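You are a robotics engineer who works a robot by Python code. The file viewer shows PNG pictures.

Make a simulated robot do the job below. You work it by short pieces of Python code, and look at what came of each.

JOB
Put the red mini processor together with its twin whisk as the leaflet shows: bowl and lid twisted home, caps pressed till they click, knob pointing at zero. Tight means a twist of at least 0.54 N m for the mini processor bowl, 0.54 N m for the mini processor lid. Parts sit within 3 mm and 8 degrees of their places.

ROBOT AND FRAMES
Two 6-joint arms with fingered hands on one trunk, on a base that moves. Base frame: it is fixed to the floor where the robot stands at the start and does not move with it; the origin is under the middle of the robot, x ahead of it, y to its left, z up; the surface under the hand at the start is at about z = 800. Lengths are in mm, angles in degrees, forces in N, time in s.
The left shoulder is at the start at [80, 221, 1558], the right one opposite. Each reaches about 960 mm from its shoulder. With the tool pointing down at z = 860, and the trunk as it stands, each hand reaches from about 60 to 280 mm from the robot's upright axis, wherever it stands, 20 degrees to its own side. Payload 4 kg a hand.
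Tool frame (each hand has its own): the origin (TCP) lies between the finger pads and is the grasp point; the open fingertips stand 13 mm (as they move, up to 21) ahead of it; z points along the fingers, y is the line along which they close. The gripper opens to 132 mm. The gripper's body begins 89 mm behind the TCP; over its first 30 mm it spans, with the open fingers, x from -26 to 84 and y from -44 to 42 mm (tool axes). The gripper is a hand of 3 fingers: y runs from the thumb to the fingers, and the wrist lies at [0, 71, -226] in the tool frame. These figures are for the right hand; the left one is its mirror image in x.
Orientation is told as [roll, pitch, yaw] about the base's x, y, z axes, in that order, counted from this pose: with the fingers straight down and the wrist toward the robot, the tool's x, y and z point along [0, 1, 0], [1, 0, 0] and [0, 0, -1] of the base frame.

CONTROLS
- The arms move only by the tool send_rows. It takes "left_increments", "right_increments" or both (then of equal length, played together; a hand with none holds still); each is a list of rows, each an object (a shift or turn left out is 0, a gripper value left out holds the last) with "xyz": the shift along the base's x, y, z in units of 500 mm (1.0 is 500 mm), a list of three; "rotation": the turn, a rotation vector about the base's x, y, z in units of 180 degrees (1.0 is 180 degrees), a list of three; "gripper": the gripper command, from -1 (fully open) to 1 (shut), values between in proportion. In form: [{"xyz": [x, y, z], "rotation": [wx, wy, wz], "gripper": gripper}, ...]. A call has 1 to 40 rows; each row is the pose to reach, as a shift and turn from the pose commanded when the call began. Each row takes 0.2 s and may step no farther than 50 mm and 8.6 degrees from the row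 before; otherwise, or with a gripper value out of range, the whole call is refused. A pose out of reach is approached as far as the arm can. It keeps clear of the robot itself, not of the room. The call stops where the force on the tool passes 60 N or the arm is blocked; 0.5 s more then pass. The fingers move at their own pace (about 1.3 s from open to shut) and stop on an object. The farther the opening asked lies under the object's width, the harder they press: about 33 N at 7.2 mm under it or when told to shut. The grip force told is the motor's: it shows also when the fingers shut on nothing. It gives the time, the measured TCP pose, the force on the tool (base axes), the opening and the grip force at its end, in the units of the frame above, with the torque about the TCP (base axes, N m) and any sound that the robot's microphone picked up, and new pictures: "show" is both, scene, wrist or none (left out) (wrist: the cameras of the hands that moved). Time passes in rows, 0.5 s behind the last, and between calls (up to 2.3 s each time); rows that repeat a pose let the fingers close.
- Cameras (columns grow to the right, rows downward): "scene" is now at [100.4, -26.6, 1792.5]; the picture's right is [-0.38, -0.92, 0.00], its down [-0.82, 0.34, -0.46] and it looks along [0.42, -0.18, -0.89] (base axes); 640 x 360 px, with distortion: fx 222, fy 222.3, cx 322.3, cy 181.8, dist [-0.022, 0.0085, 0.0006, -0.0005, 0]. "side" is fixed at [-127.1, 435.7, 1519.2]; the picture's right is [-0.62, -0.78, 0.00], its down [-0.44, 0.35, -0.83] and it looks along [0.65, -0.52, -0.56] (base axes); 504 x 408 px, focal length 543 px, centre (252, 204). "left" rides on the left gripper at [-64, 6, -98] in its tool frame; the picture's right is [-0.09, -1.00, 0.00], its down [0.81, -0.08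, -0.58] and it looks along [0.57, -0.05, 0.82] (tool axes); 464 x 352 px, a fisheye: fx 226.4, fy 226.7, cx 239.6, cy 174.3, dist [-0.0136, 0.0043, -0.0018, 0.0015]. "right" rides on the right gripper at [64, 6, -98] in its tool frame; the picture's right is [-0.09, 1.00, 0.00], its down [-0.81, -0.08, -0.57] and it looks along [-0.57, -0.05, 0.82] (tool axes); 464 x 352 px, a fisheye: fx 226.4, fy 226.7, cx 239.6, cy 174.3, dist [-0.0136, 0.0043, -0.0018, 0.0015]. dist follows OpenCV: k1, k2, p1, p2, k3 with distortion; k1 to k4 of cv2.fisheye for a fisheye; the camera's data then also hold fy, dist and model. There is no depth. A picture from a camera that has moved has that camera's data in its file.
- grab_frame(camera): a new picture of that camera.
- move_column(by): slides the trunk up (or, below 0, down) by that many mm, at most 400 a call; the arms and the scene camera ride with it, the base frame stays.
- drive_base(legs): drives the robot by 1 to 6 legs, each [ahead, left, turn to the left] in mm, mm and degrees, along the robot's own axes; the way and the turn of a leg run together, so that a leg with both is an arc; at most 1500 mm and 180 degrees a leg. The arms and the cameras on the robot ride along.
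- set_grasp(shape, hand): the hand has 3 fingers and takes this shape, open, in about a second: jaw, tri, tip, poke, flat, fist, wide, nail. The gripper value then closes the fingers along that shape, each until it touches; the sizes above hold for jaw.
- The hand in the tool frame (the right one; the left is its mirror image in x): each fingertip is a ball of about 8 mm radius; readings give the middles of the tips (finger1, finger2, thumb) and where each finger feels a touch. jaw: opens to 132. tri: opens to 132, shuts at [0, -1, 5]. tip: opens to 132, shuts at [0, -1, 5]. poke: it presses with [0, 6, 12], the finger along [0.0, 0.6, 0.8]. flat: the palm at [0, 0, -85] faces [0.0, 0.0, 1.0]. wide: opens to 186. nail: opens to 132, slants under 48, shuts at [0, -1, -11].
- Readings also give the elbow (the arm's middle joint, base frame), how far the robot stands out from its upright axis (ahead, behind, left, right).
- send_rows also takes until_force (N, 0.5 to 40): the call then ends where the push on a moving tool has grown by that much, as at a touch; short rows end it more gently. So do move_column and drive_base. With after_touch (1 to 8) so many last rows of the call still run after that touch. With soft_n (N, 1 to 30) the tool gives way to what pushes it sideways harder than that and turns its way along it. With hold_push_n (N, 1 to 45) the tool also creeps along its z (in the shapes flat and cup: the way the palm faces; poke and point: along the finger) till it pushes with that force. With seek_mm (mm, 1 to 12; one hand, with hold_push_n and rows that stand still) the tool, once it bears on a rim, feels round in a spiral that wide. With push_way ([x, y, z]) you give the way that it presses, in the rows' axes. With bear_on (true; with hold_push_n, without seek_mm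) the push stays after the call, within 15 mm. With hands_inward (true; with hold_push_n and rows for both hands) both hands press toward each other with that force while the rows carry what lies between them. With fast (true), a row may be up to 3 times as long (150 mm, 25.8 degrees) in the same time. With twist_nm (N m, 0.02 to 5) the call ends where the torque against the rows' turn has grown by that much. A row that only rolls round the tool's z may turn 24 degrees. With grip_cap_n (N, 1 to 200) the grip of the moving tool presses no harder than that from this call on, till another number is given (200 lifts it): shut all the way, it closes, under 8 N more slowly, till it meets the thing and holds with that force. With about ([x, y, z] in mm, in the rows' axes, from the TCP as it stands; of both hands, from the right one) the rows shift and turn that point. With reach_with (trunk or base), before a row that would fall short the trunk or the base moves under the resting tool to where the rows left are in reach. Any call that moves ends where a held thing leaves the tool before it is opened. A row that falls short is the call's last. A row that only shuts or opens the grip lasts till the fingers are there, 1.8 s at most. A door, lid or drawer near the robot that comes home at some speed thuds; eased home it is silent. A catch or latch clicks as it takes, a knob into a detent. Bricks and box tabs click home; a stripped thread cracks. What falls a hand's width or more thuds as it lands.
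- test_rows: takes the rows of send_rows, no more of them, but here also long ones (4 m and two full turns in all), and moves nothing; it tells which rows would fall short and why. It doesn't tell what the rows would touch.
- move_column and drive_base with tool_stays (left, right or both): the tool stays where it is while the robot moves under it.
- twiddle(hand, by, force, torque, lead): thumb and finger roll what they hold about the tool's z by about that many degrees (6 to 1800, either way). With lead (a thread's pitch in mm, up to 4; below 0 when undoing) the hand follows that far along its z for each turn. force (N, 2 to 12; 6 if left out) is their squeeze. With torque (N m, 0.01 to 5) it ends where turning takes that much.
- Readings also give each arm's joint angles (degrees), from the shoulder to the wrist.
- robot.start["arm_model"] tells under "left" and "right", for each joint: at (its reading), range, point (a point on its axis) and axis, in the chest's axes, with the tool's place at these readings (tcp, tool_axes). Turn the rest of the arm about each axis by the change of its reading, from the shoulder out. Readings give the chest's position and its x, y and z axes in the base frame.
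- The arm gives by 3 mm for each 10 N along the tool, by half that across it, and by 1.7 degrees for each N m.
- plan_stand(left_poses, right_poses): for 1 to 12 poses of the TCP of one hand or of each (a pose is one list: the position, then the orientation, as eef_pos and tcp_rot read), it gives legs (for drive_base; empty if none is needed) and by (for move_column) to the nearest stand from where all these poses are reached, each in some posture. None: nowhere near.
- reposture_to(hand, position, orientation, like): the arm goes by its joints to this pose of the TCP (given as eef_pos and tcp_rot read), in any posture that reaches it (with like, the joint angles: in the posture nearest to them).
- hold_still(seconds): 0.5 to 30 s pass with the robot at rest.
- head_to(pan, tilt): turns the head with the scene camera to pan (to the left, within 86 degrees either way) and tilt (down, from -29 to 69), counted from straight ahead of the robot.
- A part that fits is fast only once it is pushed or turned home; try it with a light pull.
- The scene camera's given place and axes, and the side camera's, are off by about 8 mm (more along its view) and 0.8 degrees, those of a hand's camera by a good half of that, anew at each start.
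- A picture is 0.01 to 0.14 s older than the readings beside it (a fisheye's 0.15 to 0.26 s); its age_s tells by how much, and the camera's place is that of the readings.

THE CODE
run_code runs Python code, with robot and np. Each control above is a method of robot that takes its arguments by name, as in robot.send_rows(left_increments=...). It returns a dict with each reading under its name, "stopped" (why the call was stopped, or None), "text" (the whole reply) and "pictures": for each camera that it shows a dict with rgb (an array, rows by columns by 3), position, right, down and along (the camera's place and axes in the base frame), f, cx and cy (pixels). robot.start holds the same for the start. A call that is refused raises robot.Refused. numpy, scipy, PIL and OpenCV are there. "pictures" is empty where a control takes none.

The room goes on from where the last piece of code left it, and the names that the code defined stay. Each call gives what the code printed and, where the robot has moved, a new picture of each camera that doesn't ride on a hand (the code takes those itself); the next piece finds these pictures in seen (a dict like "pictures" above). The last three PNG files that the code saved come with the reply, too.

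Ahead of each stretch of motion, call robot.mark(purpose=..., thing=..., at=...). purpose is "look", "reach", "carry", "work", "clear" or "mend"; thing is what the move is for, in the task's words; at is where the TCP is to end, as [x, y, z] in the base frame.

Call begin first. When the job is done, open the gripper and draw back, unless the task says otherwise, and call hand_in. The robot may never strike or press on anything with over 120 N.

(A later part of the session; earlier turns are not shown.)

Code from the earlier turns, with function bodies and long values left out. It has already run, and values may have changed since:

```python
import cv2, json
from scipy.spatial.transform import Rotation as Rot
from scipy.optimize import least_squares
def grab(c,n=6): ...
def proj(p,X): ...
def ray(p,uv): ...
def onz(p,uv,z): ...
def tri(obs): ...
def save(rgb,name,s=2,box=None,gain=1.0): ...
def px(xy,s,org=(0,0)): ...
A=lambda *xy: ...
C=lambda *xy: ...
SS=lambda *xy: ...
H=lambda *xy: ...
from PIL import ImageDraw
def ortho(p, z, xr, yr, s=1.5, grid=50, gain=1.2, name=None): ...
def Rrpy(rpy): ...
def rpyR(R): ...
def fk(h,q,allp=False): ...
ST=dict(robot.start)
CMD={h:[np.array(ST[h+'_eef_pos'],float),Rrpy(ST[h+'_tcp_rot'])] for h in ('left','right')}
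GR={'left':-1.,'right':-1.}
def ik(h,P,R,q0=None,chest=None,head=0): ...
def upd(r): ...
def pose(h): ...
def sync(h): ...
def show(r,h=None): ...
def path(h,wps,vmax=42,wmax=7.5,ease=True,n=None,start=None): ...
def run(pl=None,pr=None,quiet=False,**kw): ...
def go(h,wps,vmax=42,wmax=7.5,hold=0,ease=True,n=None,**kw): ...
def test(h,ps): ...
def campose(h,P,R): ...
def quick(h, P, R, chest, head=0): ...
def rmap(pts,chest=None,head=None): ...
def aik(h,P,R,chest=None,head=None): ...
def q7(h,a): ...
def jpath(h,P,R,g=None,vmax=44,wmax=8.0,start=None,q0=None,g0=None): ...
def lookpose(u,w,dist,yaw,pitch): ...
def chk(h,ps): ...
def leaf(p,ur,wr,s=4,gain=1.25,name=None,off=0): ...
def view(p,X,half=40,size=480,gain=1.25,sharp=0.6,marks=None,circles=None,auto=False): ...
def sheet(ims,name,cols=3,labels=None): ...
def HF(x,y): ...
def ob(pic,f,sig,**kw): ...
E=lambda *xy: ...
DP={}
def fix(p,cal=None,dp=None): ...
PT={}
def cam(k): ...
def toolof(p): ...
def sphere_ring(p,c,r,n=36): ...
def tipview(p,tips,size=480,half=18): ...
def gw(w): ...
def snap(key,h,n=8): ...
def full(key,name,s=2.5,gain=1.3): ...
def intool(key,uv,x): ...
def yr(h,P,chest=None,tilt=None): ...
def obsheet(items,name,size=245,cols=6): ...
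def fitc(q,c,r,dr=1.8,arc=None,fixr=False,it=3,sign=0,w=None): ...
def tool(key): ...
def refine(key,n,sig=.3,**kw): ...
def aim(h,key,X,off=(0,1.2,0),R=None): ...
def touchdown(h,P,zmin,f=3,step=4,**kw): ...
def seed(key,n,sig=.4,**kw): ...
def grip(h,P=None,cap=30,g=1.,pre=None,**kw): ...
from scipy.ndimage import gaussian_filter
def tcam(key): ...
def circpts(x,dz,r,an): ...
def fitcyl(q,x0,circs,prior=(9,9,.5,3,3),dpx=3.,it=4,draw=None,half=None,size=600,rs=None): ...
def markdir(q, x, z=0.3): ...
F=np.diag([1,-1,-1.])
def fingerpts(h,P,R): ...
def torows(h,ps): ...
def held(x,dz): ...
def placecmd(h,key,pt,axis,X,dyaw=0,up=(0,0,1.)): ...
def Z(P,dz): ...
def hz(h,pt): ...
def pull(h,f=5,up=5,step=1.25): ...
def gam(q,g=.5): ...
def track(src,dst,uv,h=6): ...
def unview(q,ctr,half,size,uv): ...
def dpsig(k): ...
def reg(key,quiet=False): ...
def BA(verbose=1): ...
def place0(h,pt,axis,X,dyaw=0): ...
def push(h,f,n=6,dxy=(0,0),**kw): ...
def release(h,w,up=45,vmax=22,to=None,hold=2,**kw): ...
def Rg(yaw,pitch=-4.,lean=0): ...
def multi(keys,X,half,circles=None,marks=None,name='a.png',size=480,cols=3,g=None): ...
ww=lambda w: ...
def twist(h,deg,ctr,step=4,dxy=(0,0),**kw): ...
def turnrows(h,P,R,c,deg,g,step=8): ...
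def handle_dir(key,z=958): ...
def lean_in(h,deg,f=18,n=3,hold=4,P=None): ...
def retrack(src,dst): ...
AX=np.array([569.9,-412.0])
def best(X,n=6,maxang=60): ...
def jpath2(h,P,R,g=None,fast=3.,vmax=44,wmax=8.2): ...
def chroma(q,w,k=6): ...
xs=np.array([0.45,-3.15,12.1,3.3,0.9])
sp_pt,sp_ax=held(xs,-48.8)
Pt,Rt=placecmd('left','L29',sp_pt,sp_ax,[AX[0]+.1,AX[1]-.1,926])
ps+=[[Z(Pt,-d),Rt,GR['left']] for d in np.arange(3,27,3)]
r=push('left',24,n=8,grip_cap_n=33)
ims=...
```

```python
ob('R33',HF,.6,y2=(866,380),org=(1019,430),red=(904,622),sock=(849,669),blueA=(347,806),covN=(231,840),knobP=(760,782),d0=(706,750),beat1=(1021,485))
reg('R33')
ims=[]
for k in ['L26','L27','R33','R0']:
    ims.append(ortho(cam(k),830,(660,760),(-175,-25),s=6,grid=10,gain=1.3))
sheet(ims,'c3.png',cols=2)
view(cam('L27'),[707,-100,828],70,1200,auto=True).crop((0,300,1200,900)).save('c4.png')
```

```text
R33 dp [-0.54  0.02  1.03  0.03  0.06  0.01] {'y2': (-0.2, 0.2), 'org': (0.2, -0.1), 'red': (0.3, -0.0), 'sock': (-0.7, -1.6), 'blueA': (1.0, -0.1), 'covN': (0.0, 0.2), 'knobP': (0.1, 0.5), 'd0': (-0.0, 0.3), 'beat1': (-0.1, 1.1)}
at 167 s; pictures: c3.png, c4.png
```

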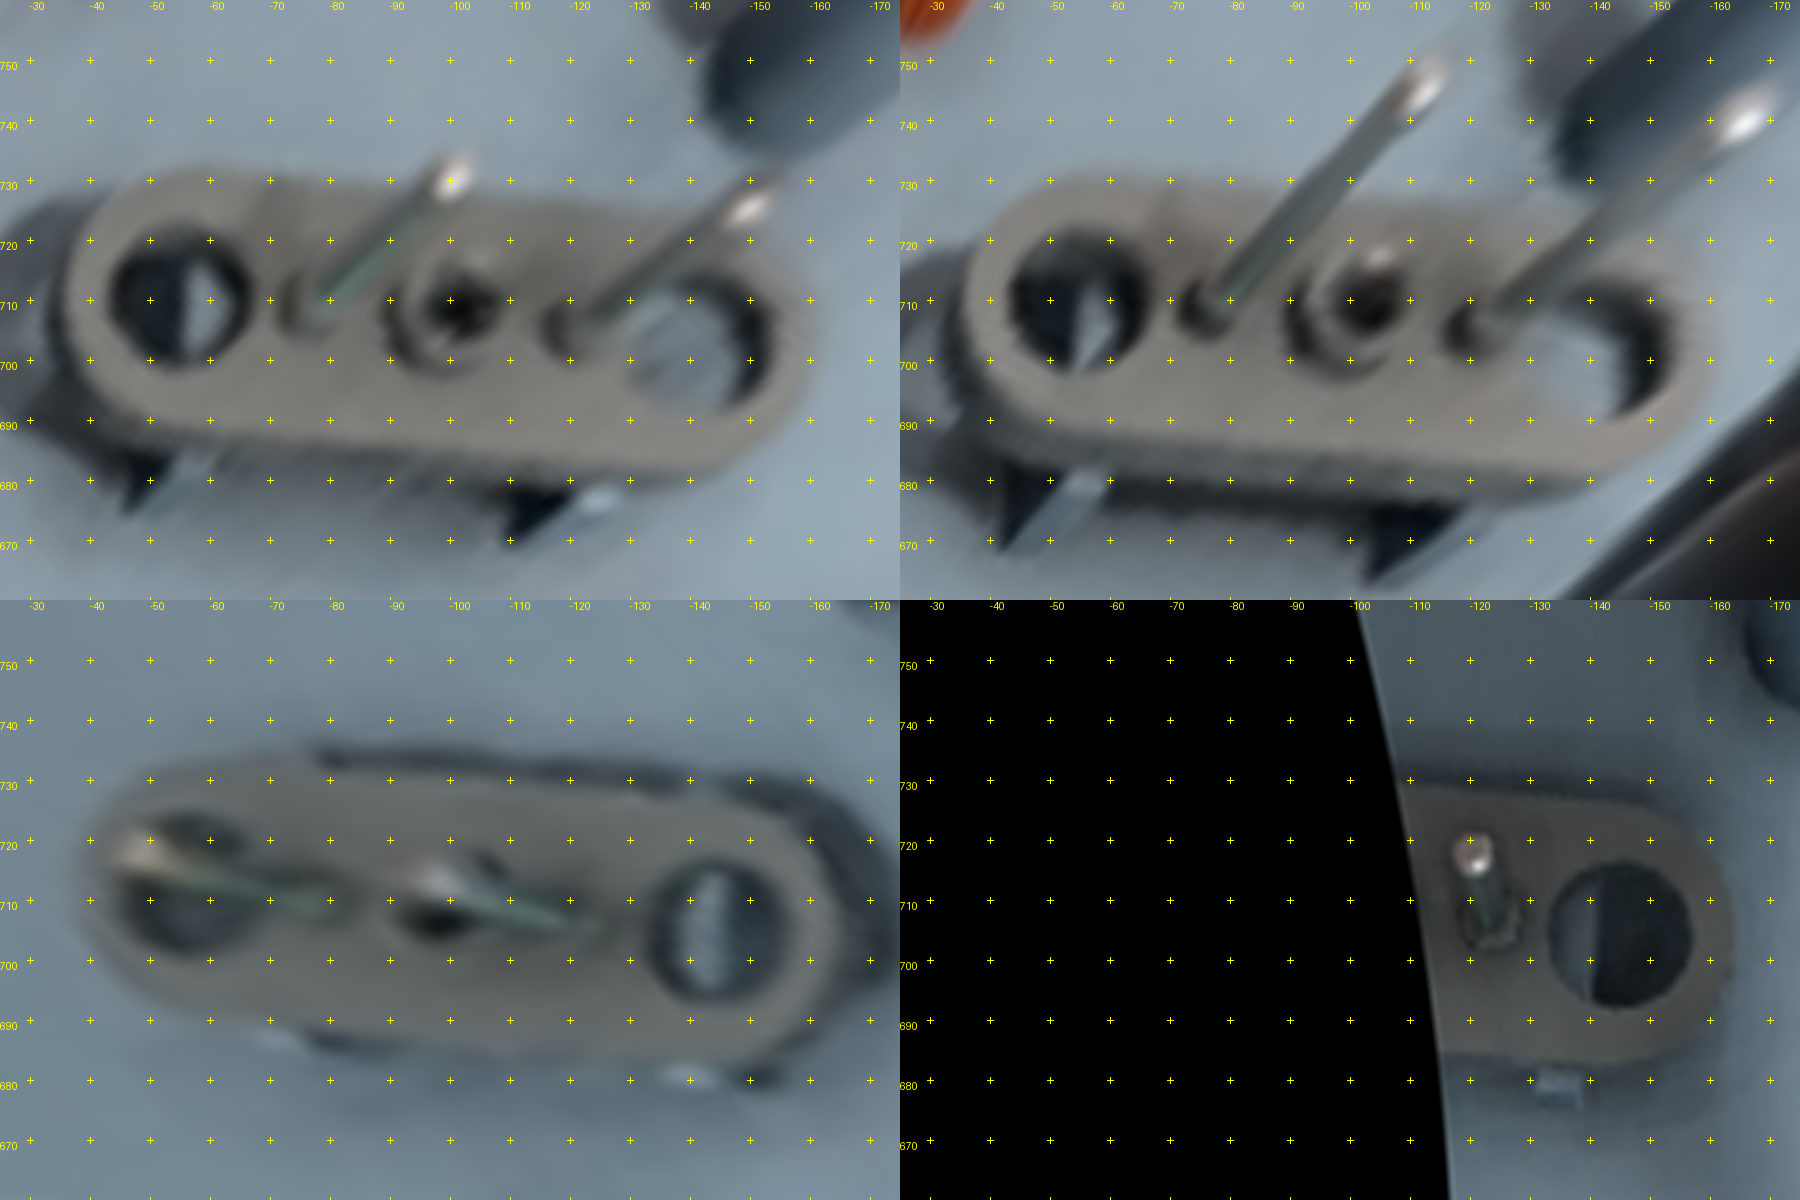

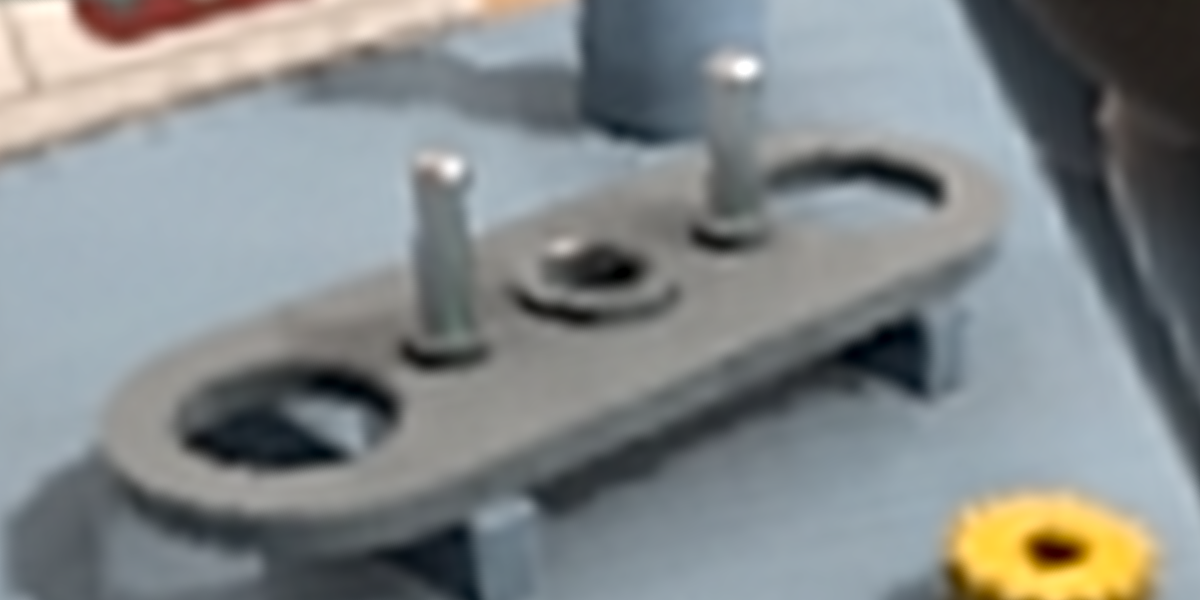

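```python
CAR=np.array([707.6,-99.5,830.7])
P,R=CMD['left']; g=gw(44)
P=np.array([572.0,-410.6,P[2]])
ps=[[P+[0,0,8],R,1.0],[P+[0,0,11],R,g],[P+[0,0,12],R,g]]; GR['left']=g
Ph=np.array([CAR[0],CAR[1],880.])+[0,0,9.5]; Rh=Rg(174.6,-1.5)
ps+=path('left',[(Z(P,85),R,g),(np.array([590,-370,1050.]),None,gw(50)),(np.array([665,-190,1010.]),Rg(182,-2),gw(60)),(Z(Ph,45),Rh,None),(Ph,Rh,None)],vmax=34,start=(ps[-1][0],R))
ps+=[ps[-1]]*2
assert chk('left',ps)
robot.mark(purpose='reach',thing='carrier plate',at=[CAR[0],CAR[1],832.5])
r=run(ps,None); sync('left')
snap('L32','left'); full('L32','c5.png'); snap('R37','right'); DP['R37']=DP['R34']
```

```text
left reach margin 141 bend max 105 roll 123..176
Traceback (most recent call last):
  File "code104", line 8, in <module>
    assert chk('left',ps)
           ~~~^^^^^^^^^^^
AssertionError
at 167 s; pictures: none, as the robot has not moved
```

```python
GR['left']=1.0
P,R=CMD['left']; g=gw(44)
P=np.array([572.0,-410.6,P[2]])
ps=[[P+[0,0,8],R,1.0],[P+[0,0,11],R,g],[P+[0,0,12],R,g]]; GR['left']=g
Ph=np.array([CAR[0],CAR[1],875.])+[0,0,9.5]; Rh=Rg(179,-1.5)
ps+=path('left',[(Z(P,85),R,g),(np.array([590,-370,1050.]),None,gw(50)),(np.array([665,-190,1010.]),Rg(186,-2),gw(60)),(Z(Ph,45),Rh,None),(Ph,Rh,None)],vmax=34,start=(ps[-1][0],R))
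ps+=[ps[-1]]*2
assert chk('left',ps)
robot.mark(purpose='reach',thing='carrier plate',at=[CAR[0],CAR[1],832.5])
r=run(ps,None); sync('left')
snap('L32','left'); full('L32','c5.png'); snap('R37','right'); DP['R37']=DP['R34']
```

```text
left reach margin 141 bend max 105 roll 123..171
Traceback (most recent call last):
  File "code105", line 8, in <module>
    assert chk('left',ps)
           ~~~^^^^^^^^^^^
AssertionError
at 167 s; pictures: none, as the robot has not moved
```

```python
print(robot.start['arm_model']['left']['joints'][-1] if 'joints' in robot.start['arm_model']['left'] else robot.start['arm_model']['left'].keys())
ps=[[P+[0,0,8],R,1.0],[P+[0,0,11],R,g],[P+[0,0,12],R,g]]; GR['left']=g
Rh=Rg(180,-1.5)
ps+=path('left',[(Z(P,85),R,g),(np.array([590,-370,1050.]),None,gw(50)),(np.array([665,-190,1010.]),Rg(188,-2),gw(60)),(Z(Ph,45),Rh,None),(Ph,Rh,None)],vmax=34,start=(ps[-1][0],R))
ps+=[ps[-1]]*2
assert chk('left',ps)
robot.mark(purpose='reach',thing='carrier plate',at=[CAR[0],CAR[1],832.5])
r=run(ps,None); sync('left')
snap('L32','left'); full('L32','c5.png'); snap('R37','right'); DP['R37']=DP['R34']
```

```text
dict_keys(['at', 'range', 'point', 'axis', 'slides', 'tcp', 'tool_axes'])
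left reach margin 141 bend max 105 roll 123..170
t=171.3 stop=None
 left pos [706.3, -97.4, 874.9] rot [-0.3, -1.6, 179.8] F [-0.7, 0.2, 0.4] T [0.0, -0.04, -0.01] w 59.9 g 0.1 q [-6.1, 16.9, 0.0, 89.9, -6.8, -68.7, -169.7]
  left_mean force: [0.09, -0.14, 0.2]
  right_mean force: [0.34, -0.06, -0.07]
  left joints allow a turn about the tool's z of: [0.0, -100.0]
L32 tcp [706.4 -97.2 874.8] read-cam [-0.2 -0.4  0.3] tcp-cmd [ 0.1  0.2 -0.1]
R37 tcp [ 651.5 -679.8  980.1] read-cam [ 0.9 -0.5 -0.2] tcp-cmd [1.5 0.2 0.1]
at 171 s; pictures: scene, side, c5.png
```

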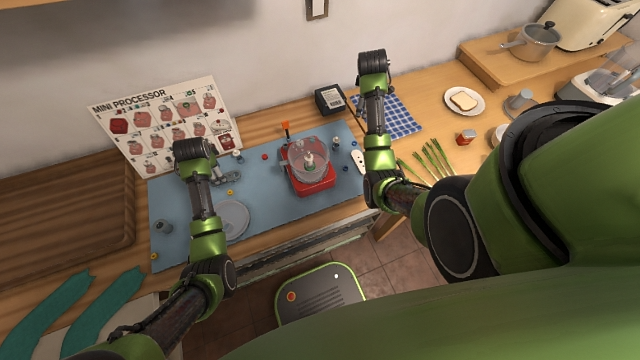

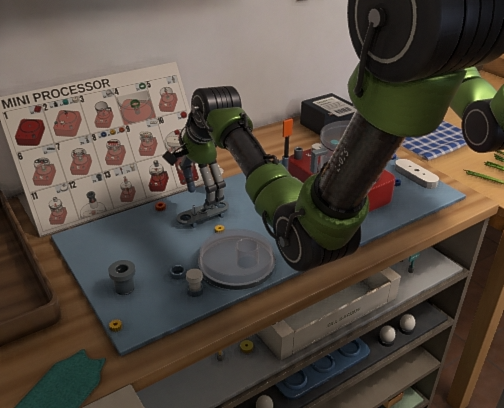

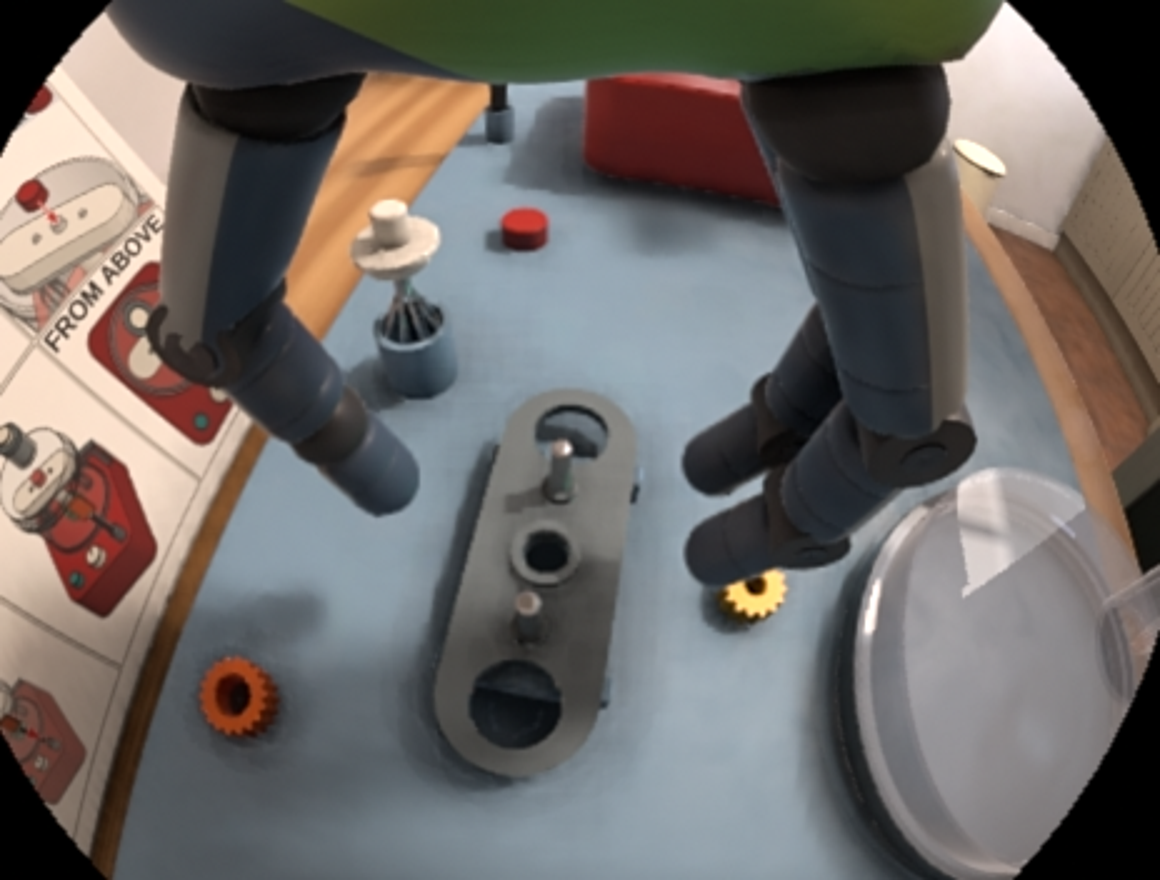

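```python
ob('L32',HF,.5,org=(234,696),y2=(755,587),red=(524,218),beat1=(389,208),cpL=(528,603),cpR=(562,448),carC=(545,551))
reg('L32'); BA()
print({k:np.round(PT[k],1).tolist() for k in ['org','y2','red','beat1','cpL','cpR','carC']}, DP['L32'].round(2))
def arc(cx,cy,z,r,a0=0,a1=360,st=8):
    a=np.radians(np.arange(a0,a1,st)); return np.stack([cx+r*np.cos(a),cy+r*np.sin(a),z+0*a],-1)
def seg(p,q_,n=20): return np.linspace(p,q_,n)
def body(x,Pb): return np.array(x[:3])+(Rot.from_rotvec(np.radians([x[3],x[4],0]))*Rot.from_euler('z',x[5],degrees=True)).apply(Pb)
def fitpoly(q,x0,model,s0,prior,sprior,dpx=2.5,it=4,draw=None,half=70,size=900,mask=None):
    x0=np.array(x0,float); s0=np.array(s0,float); x=np.r_[x0,s0]; img=q['rgb'].astype(np.float32)
    for k in range(it):
        data=[]
        for c in model(x[6:]):
            uv=proj(q,body(x,c)); t=np.gradient(uv,axis=0); n=np.stack([t[:,1],-t[:,0]],-1); n/=np.linalg.norm(n,axis=1)[:,None]
            s=np.linspace(-1,1,41)*(dpx if k<2 else min(dpx,1.6)); U=(uv[:,None]+s[None,:,None]*n[:,None]).astype(np.float32)
            v=cv2.remap(img,U[...,0],U[...,1],cv2.INTER_CUBIC); g=np.linalg.norm(gaussian_filter(v,(.8,.5/(s[1]-s[0]),0),order=(0,1,0),mode='nearest'),axis=-1)
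            i=g.argmax(1); m=g.max(1); wt=np.sqrt(np.minimum(m/(np.percentile(m,70)+1e-6),1))*((i>1)&(i<39))
            data.append((uv+s[i][:,None]*n,n,wt))
        def f(x):
            r=[]
            for c,(e,n,wt) in zip(model(x[6:]),data):
                z=((proj(q,body(x,c))-e)*n).sum(1)*wt/.35; r.append(np.sign(z)*np.sqrt(np.log1p(z*z))*.6)
            return np.r_[np.concatenate(r),(x[:6]-x0)/np.array(prior),(x[6:]-s0)/np.array(sprior)]
        s=least_squares(f,x); x=s.x
    sd=np.sqrt(np.diag(np.linalg.inv(s.jac.T@s.jac)))
    print('fit',x[:6].round(2),'shape',x[6:].round(2),'sd',sd[:6].round(2),'cost/n %.2f'%(s.cost/sum(len(d[0]) for d in data)))
    if draw is not None:
        ctr=x[:3]; im=view(q,ctr,half,size,auto=True); dr=ImageDraw.Draw(im)
        d=ctr-q['position']; D=np.linalg.norm(d); d/=D; r_=np.cross(d,[0,0,1.]); r_/=np.linalg.norm(r_); dn=np.cross(d,r_)
        for c in model(x[6:]):
            e=body(x,c)-q['position']; z=e@d
            for u,v in np.stack([e@r_/z*D,e@dn/z*D],-1)*size/(2*half)+size/2: dr.ellipse([u-1,v-1,u+1,v+1],fill=(255,0,255))
        draw.append(im)
    return x
def carm(s):
    w,L,hx,hr,br,cr,bz,pz,px=s
    return [seg([-40,w,0],[40,w,0]),seg([-40,-w,0],[40,-w,0]),arc(-L+w,0,0,w,90,270),arc(L-w,0,0,w,-90,90),arc(hx,0,0,hr),arc(-hx,0,0,hr,100,260),arc(-hx,0,0,hr,-60,-20,5),arc(0,0,bz,br,-70,70),arc(0,0,bz,cr,0,360,12),arc(px,0,pz,2.8,0,360,20),arc(-px,0,pz,2.8,0,360,20)]
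ims=[]
xc=fitpoly(cam('L32'),[707.6,-99.5,830.7,0,0,84.6],carm,[22,63,44,12,9.5,6.3,2,18.5,22],[3,3,.7,.5,.5,3],[1,2,.3,.5,1,.5,.5,1.5,.3],draw=ims,size=1200)
ims[0].save('c6.png')
```

```text
L32 dp [ 0.49 -0.55 -0.27  0.05  0.01 -0.04] {'org': (0.6, 0.4), 'y2': (-0.1, 0.4), 'red': (-0.3, -0.4), 'beat1': (0.4, -0.6), 'cpL': (0.8, 0.6), 'cpR': (-0.3, -0.1), 'carC': (-2.0, -0.6)}
cost 117.9 n 361
left [-2.08  4.52 -2.93 -0.04  0.28  0.25] [0.47 0.67 0.74 0.09 0.09 0.07]
right [-4.24 -1.24 -8.78 -0.11  0.45 -0.5 ] [0.38 0.57 0.76 0.07 0.07 0.07]
  res R3 green [-1.6 -0.1]
  res R19 blueA [-0.2 -1.3]
  res R19 red [-0.6 -2.3]
  res L11 tpin [0.  1.5]
  res L23 matBR [ 1.3 -0.5]
  res L26 inner [-2.1 -0.1]
{'org': [797.0, -43.6, 820.6], 'y2': [643.8, -98.0, 821.0], 'red': [737.6, -277.4, 822.2], 'beat1': [766.2, -181.3, 887.3], 'cpL': [710.4, -78.4, 849.9], 'cpR': [706.3, -123.2, 849.9], 'carC': [708.5, -100.6, 831.1]} [ 0.31 -0.32 -0.11  0.01 -0.01 -0.01]
fit [708.35 -99.95 830.29   0.64   0.14  85.06] shape [21.58 62.43 43.53 11.91  9.72  6.63  2.2  20.97 22.28] sd [0.06 0.24 0.58 0.29 0.29 0.1 ] cost/n 0.07
at 171 s; pictures: c6.png
```

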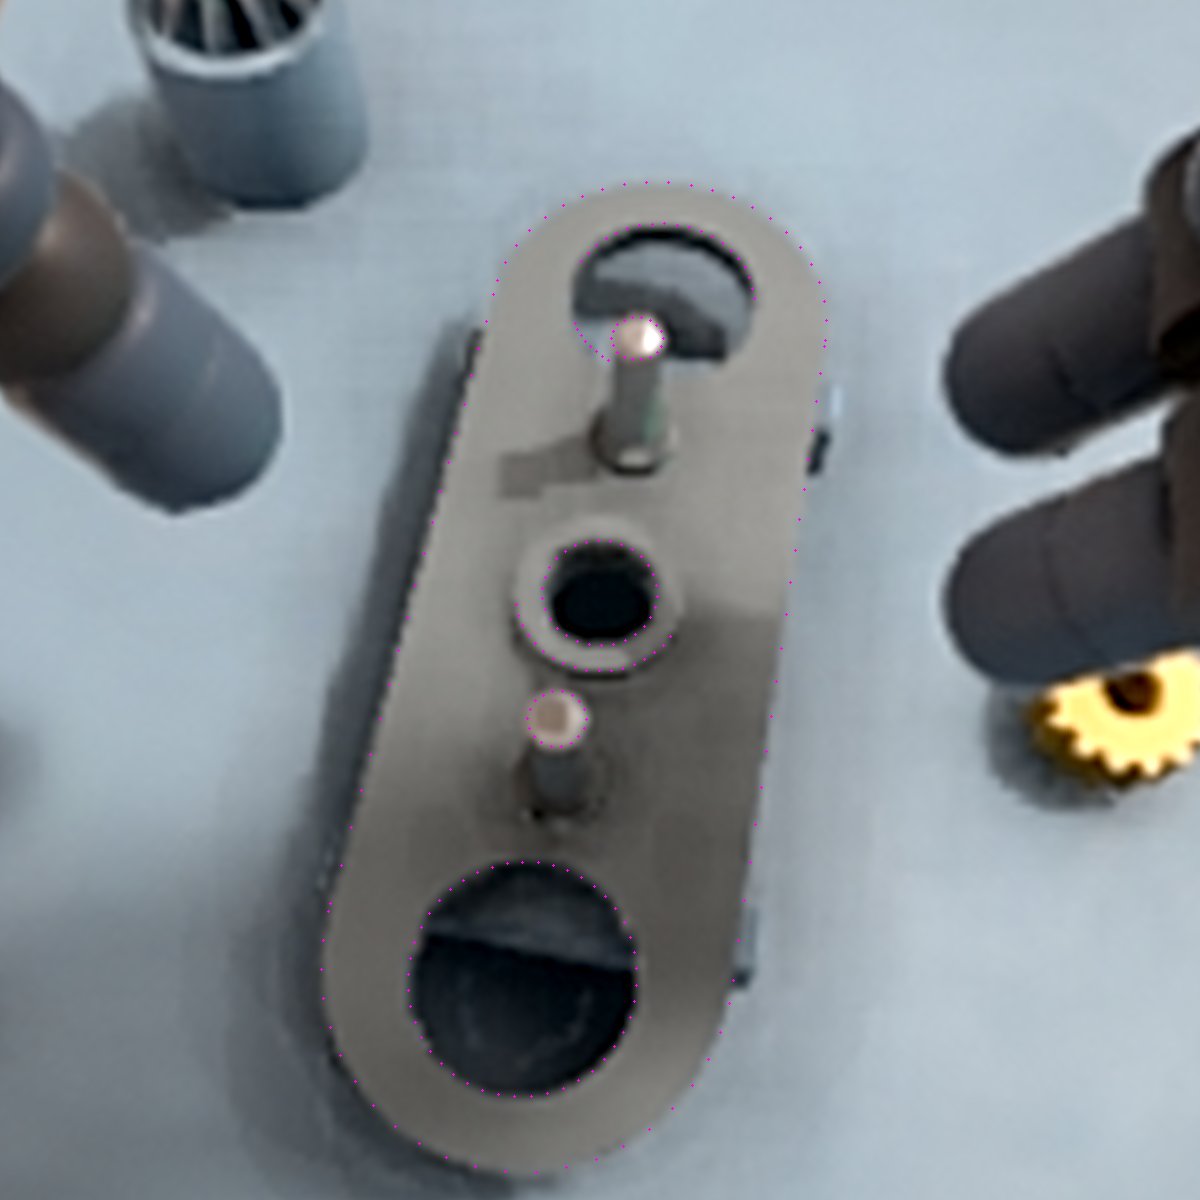

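```python
SC=xc[6:].copy()
Pg=aim('left','L32',[708.35,-99.95,828.2],off=(0,-0.3,4.2)); print(Pg)
r=go('left',[(Pg,None,gw(53))],vmax=13,hold=2)
snap('L33','left'); ims=[]
xt=fitpoly(tcam('L33'),[0,0.3,-2.1,1.5,0,5],carm,SC,[3,3,2,2,2,5],[.05]*9,draw=ims,size=1000,dpx=4); ims[0].save('c7.png'); print(ST['left_fingertips'])
```

```text
[707.74363251 -99.87598423 832.65803215]
t=172.8 stop=None
 left pos [708.9, -101.4, 832.2] rot [-0.3, -1.6, 179.8] F [0.5, 0.0, -0.2] T [0.02, 0.02, -0.03] w 53.5 g 0.0 q [-6.4, 16.3, 0.0, 83.4, -7.5, -61.8, -168.3]
  left_mean force: [-0.26, 0.45, 0.19]
  right_mean force: [0.76, 0.68, 0.18]
  left joints allow a turn about the tool's z of: [0.0, -120.0]
L33 tcp [ 707.9 -100.3  831.9] read-cam [ 1.9 -2.2  0.5] tcp-cmd [ 0.2 -0.4 -0.7]
fit [-0.87  0.47 -0.79  5.26  1.44  3.12] shape [21.59 62.43 43.53 11.89  9.74  6.63  2.19 20.98 22.29] sd [0.12 0.07 0.2  0.33 0.23 0.15] cost/n 0.17
[[-11.9, 35.8, 5.1], [11.8, 34.8, 4.9], [0.1, -35.6, 5.1]]
at 173 s; pictures: scene, side, c7.png
```

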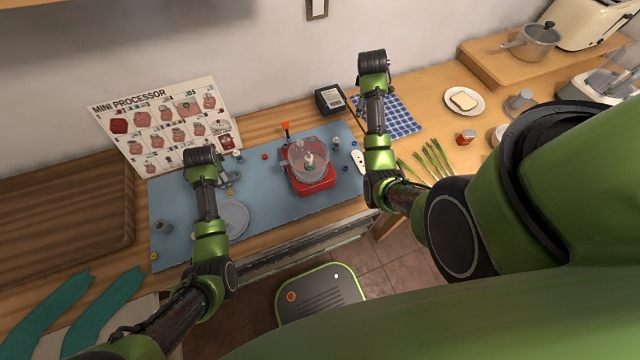

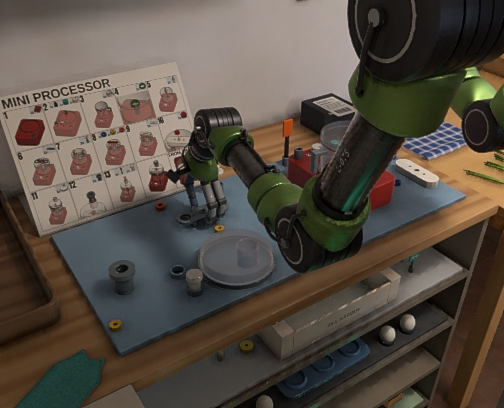

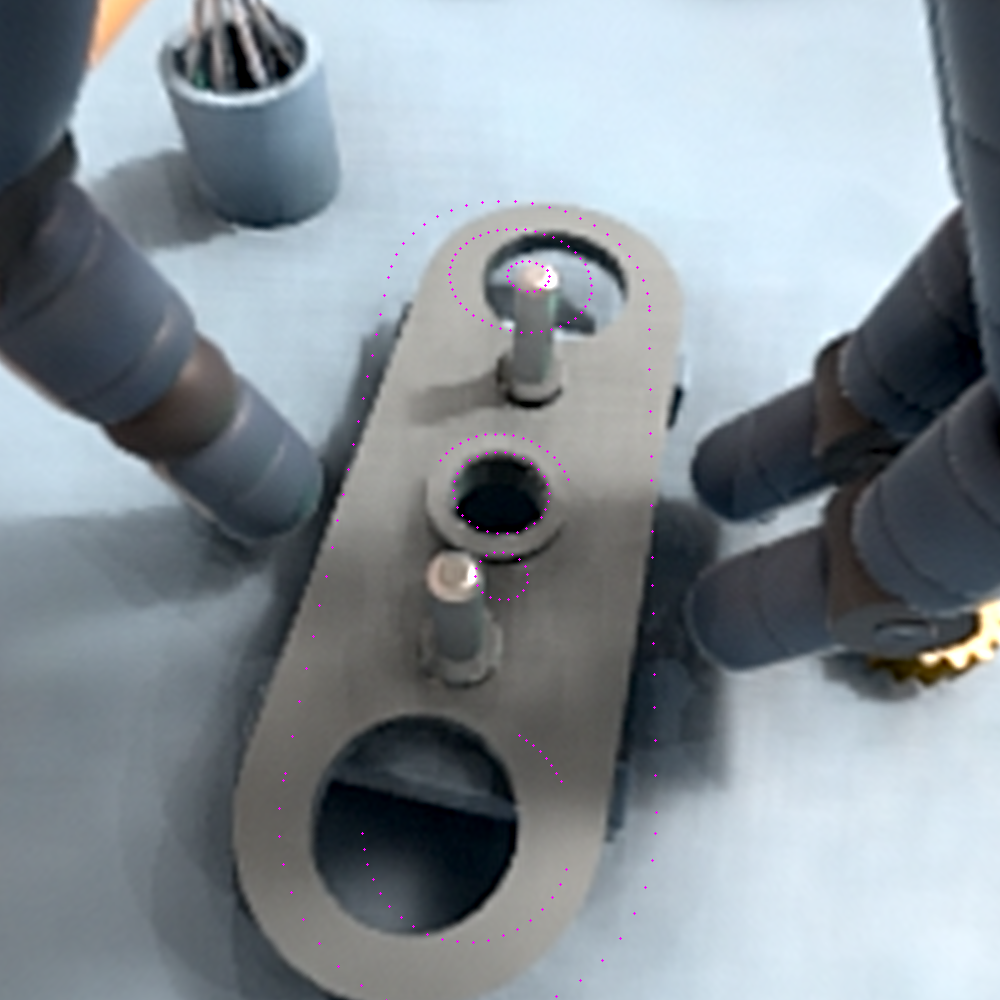

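```python
ims=[]
xt=fitpoly(tcam('L33'),[0,0.3,-2.1,1.5,0,175],carm,SC,[3,3,2,2,2,5],[.05]*9,draw=ims,size=1000,dpx=4); ims[0].save('c8.png')
```

```text
fit [ -1.02   0.81  -1.03   0.59   0.46 175.36] shape [21.59 62.42 43.52 11.95  9.73  6.63  2.2  20.97 22.3 ] sd [0.07 0.04 0.14 0.24 0.12 0.08] cost/n 0.07
at 173 s; pictures: c8.png
```

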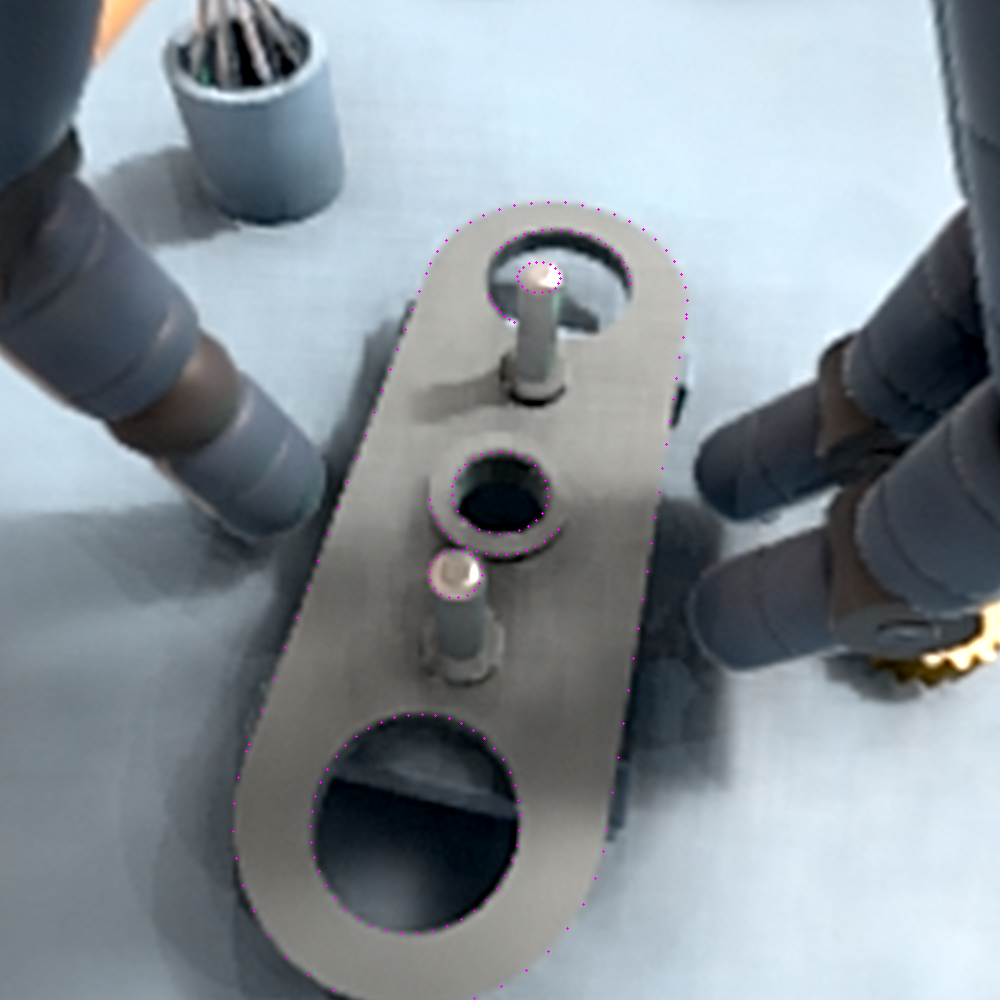

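```python
P,R=CMD['left']
r=grip('left',P+[0,0,1.0],cap=16)
snap('L34','left'); ims=[]
xt=fitpoly(tcam('L34'),[-1,0.8,-2,0.6,0.4,177],carm,SC,[3,3,2,3,3,5],[.05]*9,draw=ims,size=800,dpx=6,it=6); ims[0].save('c9.png')
```

```text
t=174.2 stop=None
 left pos [708.5, -100.5, 832.9] rot [-0.2, -1.5, 179.9] F [0.0, 0.6, 0.4] T [-0.02, 0.01, -0.01] w 40.6 g 16.1 q [-6.4, 16.3, 0.0, 83.6, -7.5, -61.9, -168.3]
  left_mean force: [0.02, 0.11, 0.13]
  left_touch: [[-10.4, 23.0, 4.7], [12.5, 23.6, 5.8], [0.3, -21.0, 3.7]]
  right_mean force: [0.09, -0.16, 0.08]
  left joints allow a turn about the tool's z of: [0.0, -120.0]
[[-12.0, 28.1, 4.2], [11.3, 29.0, 5.5], [0.4, -27.3, 3.1]]
L34 tcp [ 708.3 -100.7  832.6] read-cam [0.3 0.4 0.6] tcp-cmd [ 0.6 -0.8 -1. ]
fit [ -0.83  -0.94  -1.27   2.2    0.67 176.85] shape [21.58 62.43 43.52 11.94  9.72  6.64  2.21 20.98 22.3 ] sd [0.07 0.04 0.14 0.24 0.12 0.08] cost/n 0.08
at 174 s; pictures: scene, side, c9.png
```

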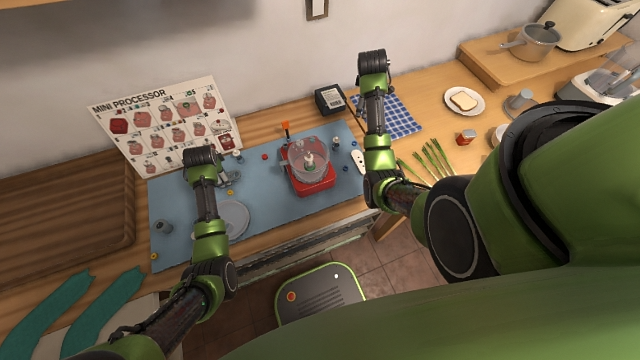

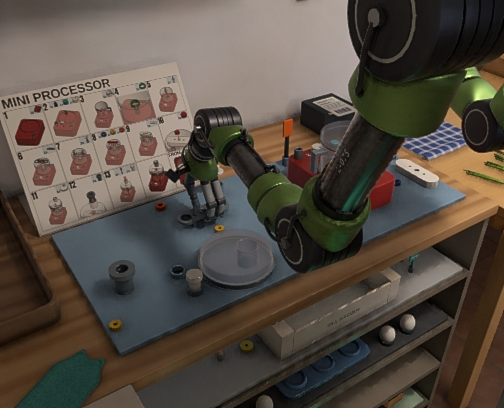

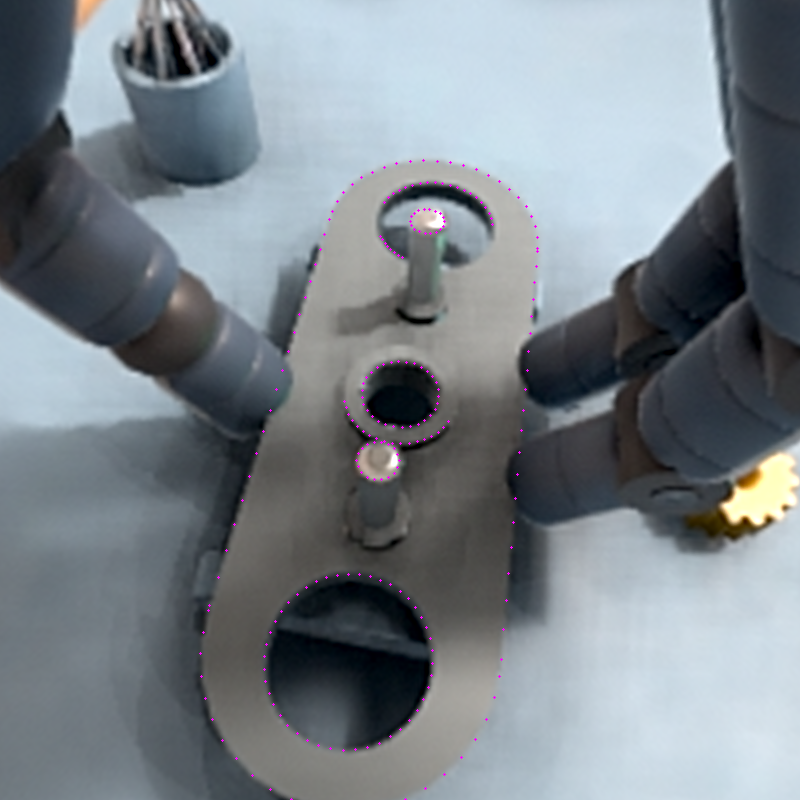

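```python
def bodyR(x): return (Rot.from_rotvec(np.radians([x[3],x[4],0]))*Rot.from_euler('z',x[5],degrees=True)).as_matrix()
def heldpose(key,x):
    Pm,Rm=tool(key); return Pm+Rm@F@np.array(x[:3]),Rm@F@bodyR(x)
def wyaw(Rw): return np.degrees(np.arctan2(Rw[1,0],Rw[0,0]))
Pw,Rw=heldpose('L34',xt); print(Pw,wyaw(Rw),Rw[:,2])
c_pt=F@xt[:3]; c_ax=F@bodyR(xt)[:,2]
Pt,Rt=place0('left',c_pt,c_ax,[AX[0],AX[1],1003],dyaw=83-wyaw(Rw)); print(Pt,rpyR(Rt))
P,R=CMD['left']
pl=path('left',[(Z(P,18),None,None)],vmax=9,ease=False)
pl+=path('left',[(Z(P,110)+[-10,-5,0],None,None),(np.array([640,-230,1030.]),Rg(180,-2),None),(np.array([Pt[0]+10,Pt[1]+35,1030.]),Rt,None),(Z(Pt,14),Rt,None),(Pt,Rt,None)],vmax=30,start=(pl[-1][0],pl[-1][1]))
pl+=[pl[-1]]*2
chk('left',pl)
robot.mark(purpose='carry',thing='carrier plate',at=Z(Pt,-45).tolist())
r=run(pl,None)
snap('L35','left'); full('L35','d1.png'); snap('R38','right'); DP['R38']=DP['R34']
```

```text
[707.37304911 -99.88070624 831.37373025] 86.63642380871504 [-0.01279545 -0.01528583  0.99980129]
[ 570.83152685 -412.88036985 1004.24320146] [  0.66759541  -2.19748674 176.13151541]
left reach margin 141 bend max 98 roll 143..170
t=178.9 stop=None
 left pos [572.4, -414.1, 1003.8] rot [0.8, -2.1, 176.4] F [0.4, 1.0, 0.0] T [-0.01, 0.01, -0.02] w 40.6 g 15.7 q [-44.8, 28.8, 0.0, 93.9, -25.5, -93.1, -142.5]
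  left_mean force: [0.02, 0.05, -0.28]
  left_touch: [[-11.3, 21.9, 5.5], [12.1, 23.4, 4.8], [0.0, -20.7, 3.9]]
  right_mean force: [0.11, -0.14, -0.21]
  left joints allow a turn about the tool's z of: [30.0, -50.0]
L35 tcp [ 571.7 -414.2 1003.1] read-cam [1.3 0.1 1.5] tcp-cmd [ 0.9 -1.3 -1.2]
R38 tcp [ 650.7 -681.3  978.7] read-cam [-1.2  0.   1.1] tcp-cmd [ 0.7 -1.3 -1.3]
at 179 s; pictures: scene, side, d1.png
```

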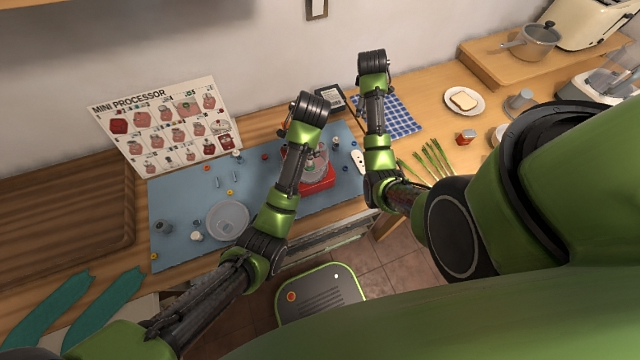

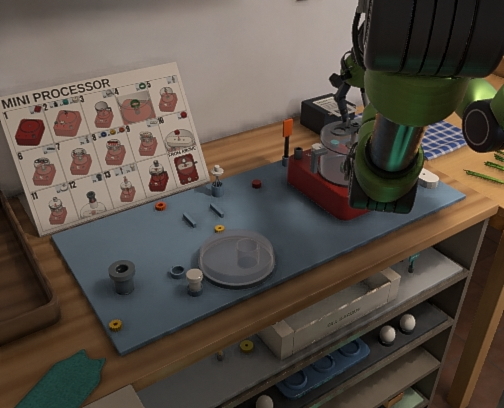

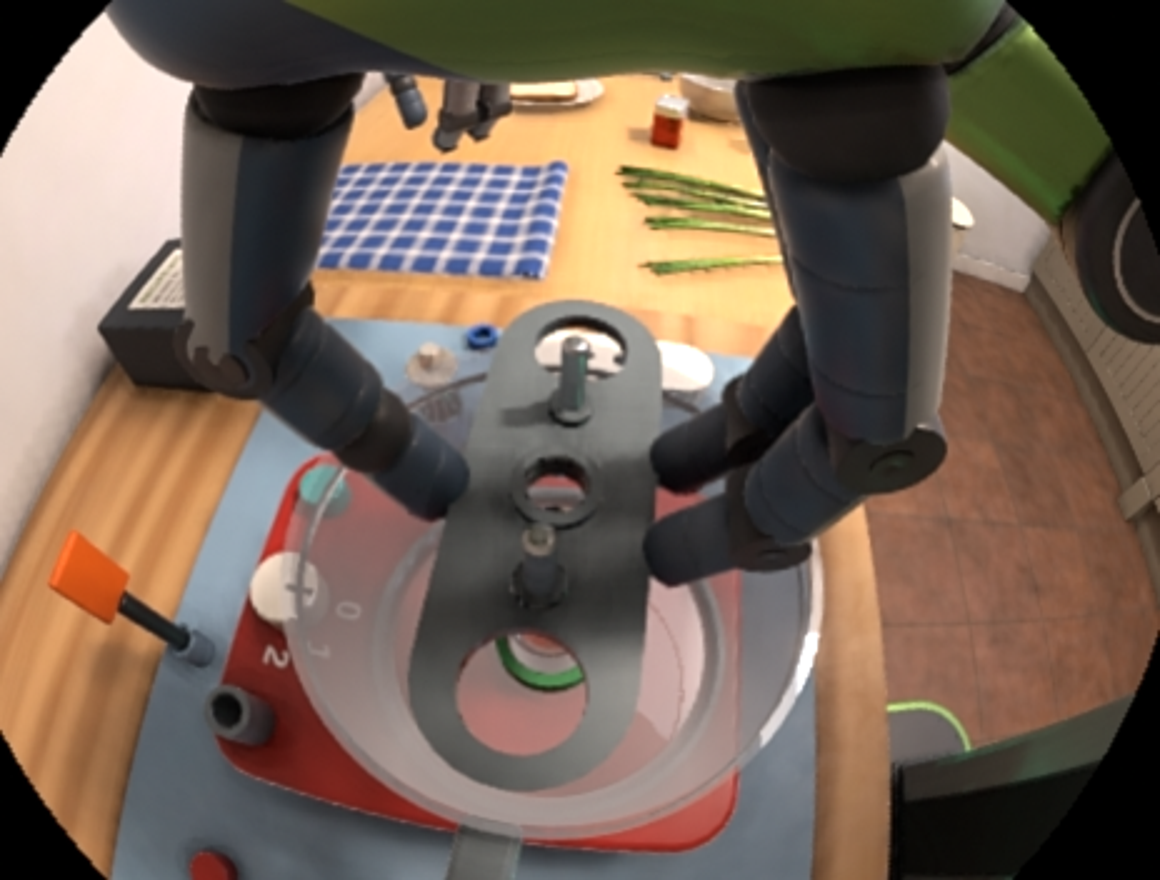

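```python
ob('L35',HF,.5,sock=(227,710),d0=(348,611),d2=(276,657),blueB=(482,334),beat2=(428,351),knobP=(284,589),tealP=(323,486))
reg('L35'); ims=[]
xt=fitpoly(tcam('L35'),xt[:6],carm,SC,[3,3,2,3,3,5],[.05]*9,draw=ims,size=700,dpx=3,it=5)
Pw,Rw=heldpose('L35',xt); print(Pw.round(1),wyaw(Rw),Rw[:,2].round(3))
ims.append(view(cam('L35'),[AX[0],AX[1],977],85,700,auto=True,circles=[(AX[0],AX[1],977,71),(AX[0],AX[1],977,68),(AX[0],AX[1],885.5,20.5)]))
ims.append(view(cam('R37'),[AX[0],AX[1],970],35,700,auto=True,circles=[(AX[0],AX[1],984,5.85),(AX[0],AX[1],954,15)]))
pins=[Pw+Rw@[s*22.3,0,21] for s in(1,-1)]
ims.append(view(cam('R38'),[AX[0],AX[1],990],50,700,auto=True,circles=[(AX[0],AX[1],984,5.85),(AX[0],AX[1],954,15),(*(Pw+[0,0,2.2]),9.7)],marks=pins))
sheet(ims,'d2.png',cols=2)
```

```text
L35 dp [-0.12  0.    0.15 -0.   -0.    0.05] {'sock': (0.1, -0.3), 'd0': (-0.3, -0.1), 'd2': (-0.2, -0.3), 'blueB': (0.1, -0.2), 'beat2': (0.1, -0.1), 'knobP': (-0.3, 0.6), 'tealP': (0.8, 0.6)}
fit [ -0.85  -0.78  -1.11   2.06   0.53 177.21] shape [21.56 62.41 43.57 11.9   9.71  6.65  2.22 20.97 22.29] sd [0.08 0.05 0.15 0.25 0.12 0.09] cost/n 0.11
[ 570.9 -413.3 1002.1] 83.57144961572561 [0.001 0.005 1.   ]
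at 179 s; pictures: d2.png
```

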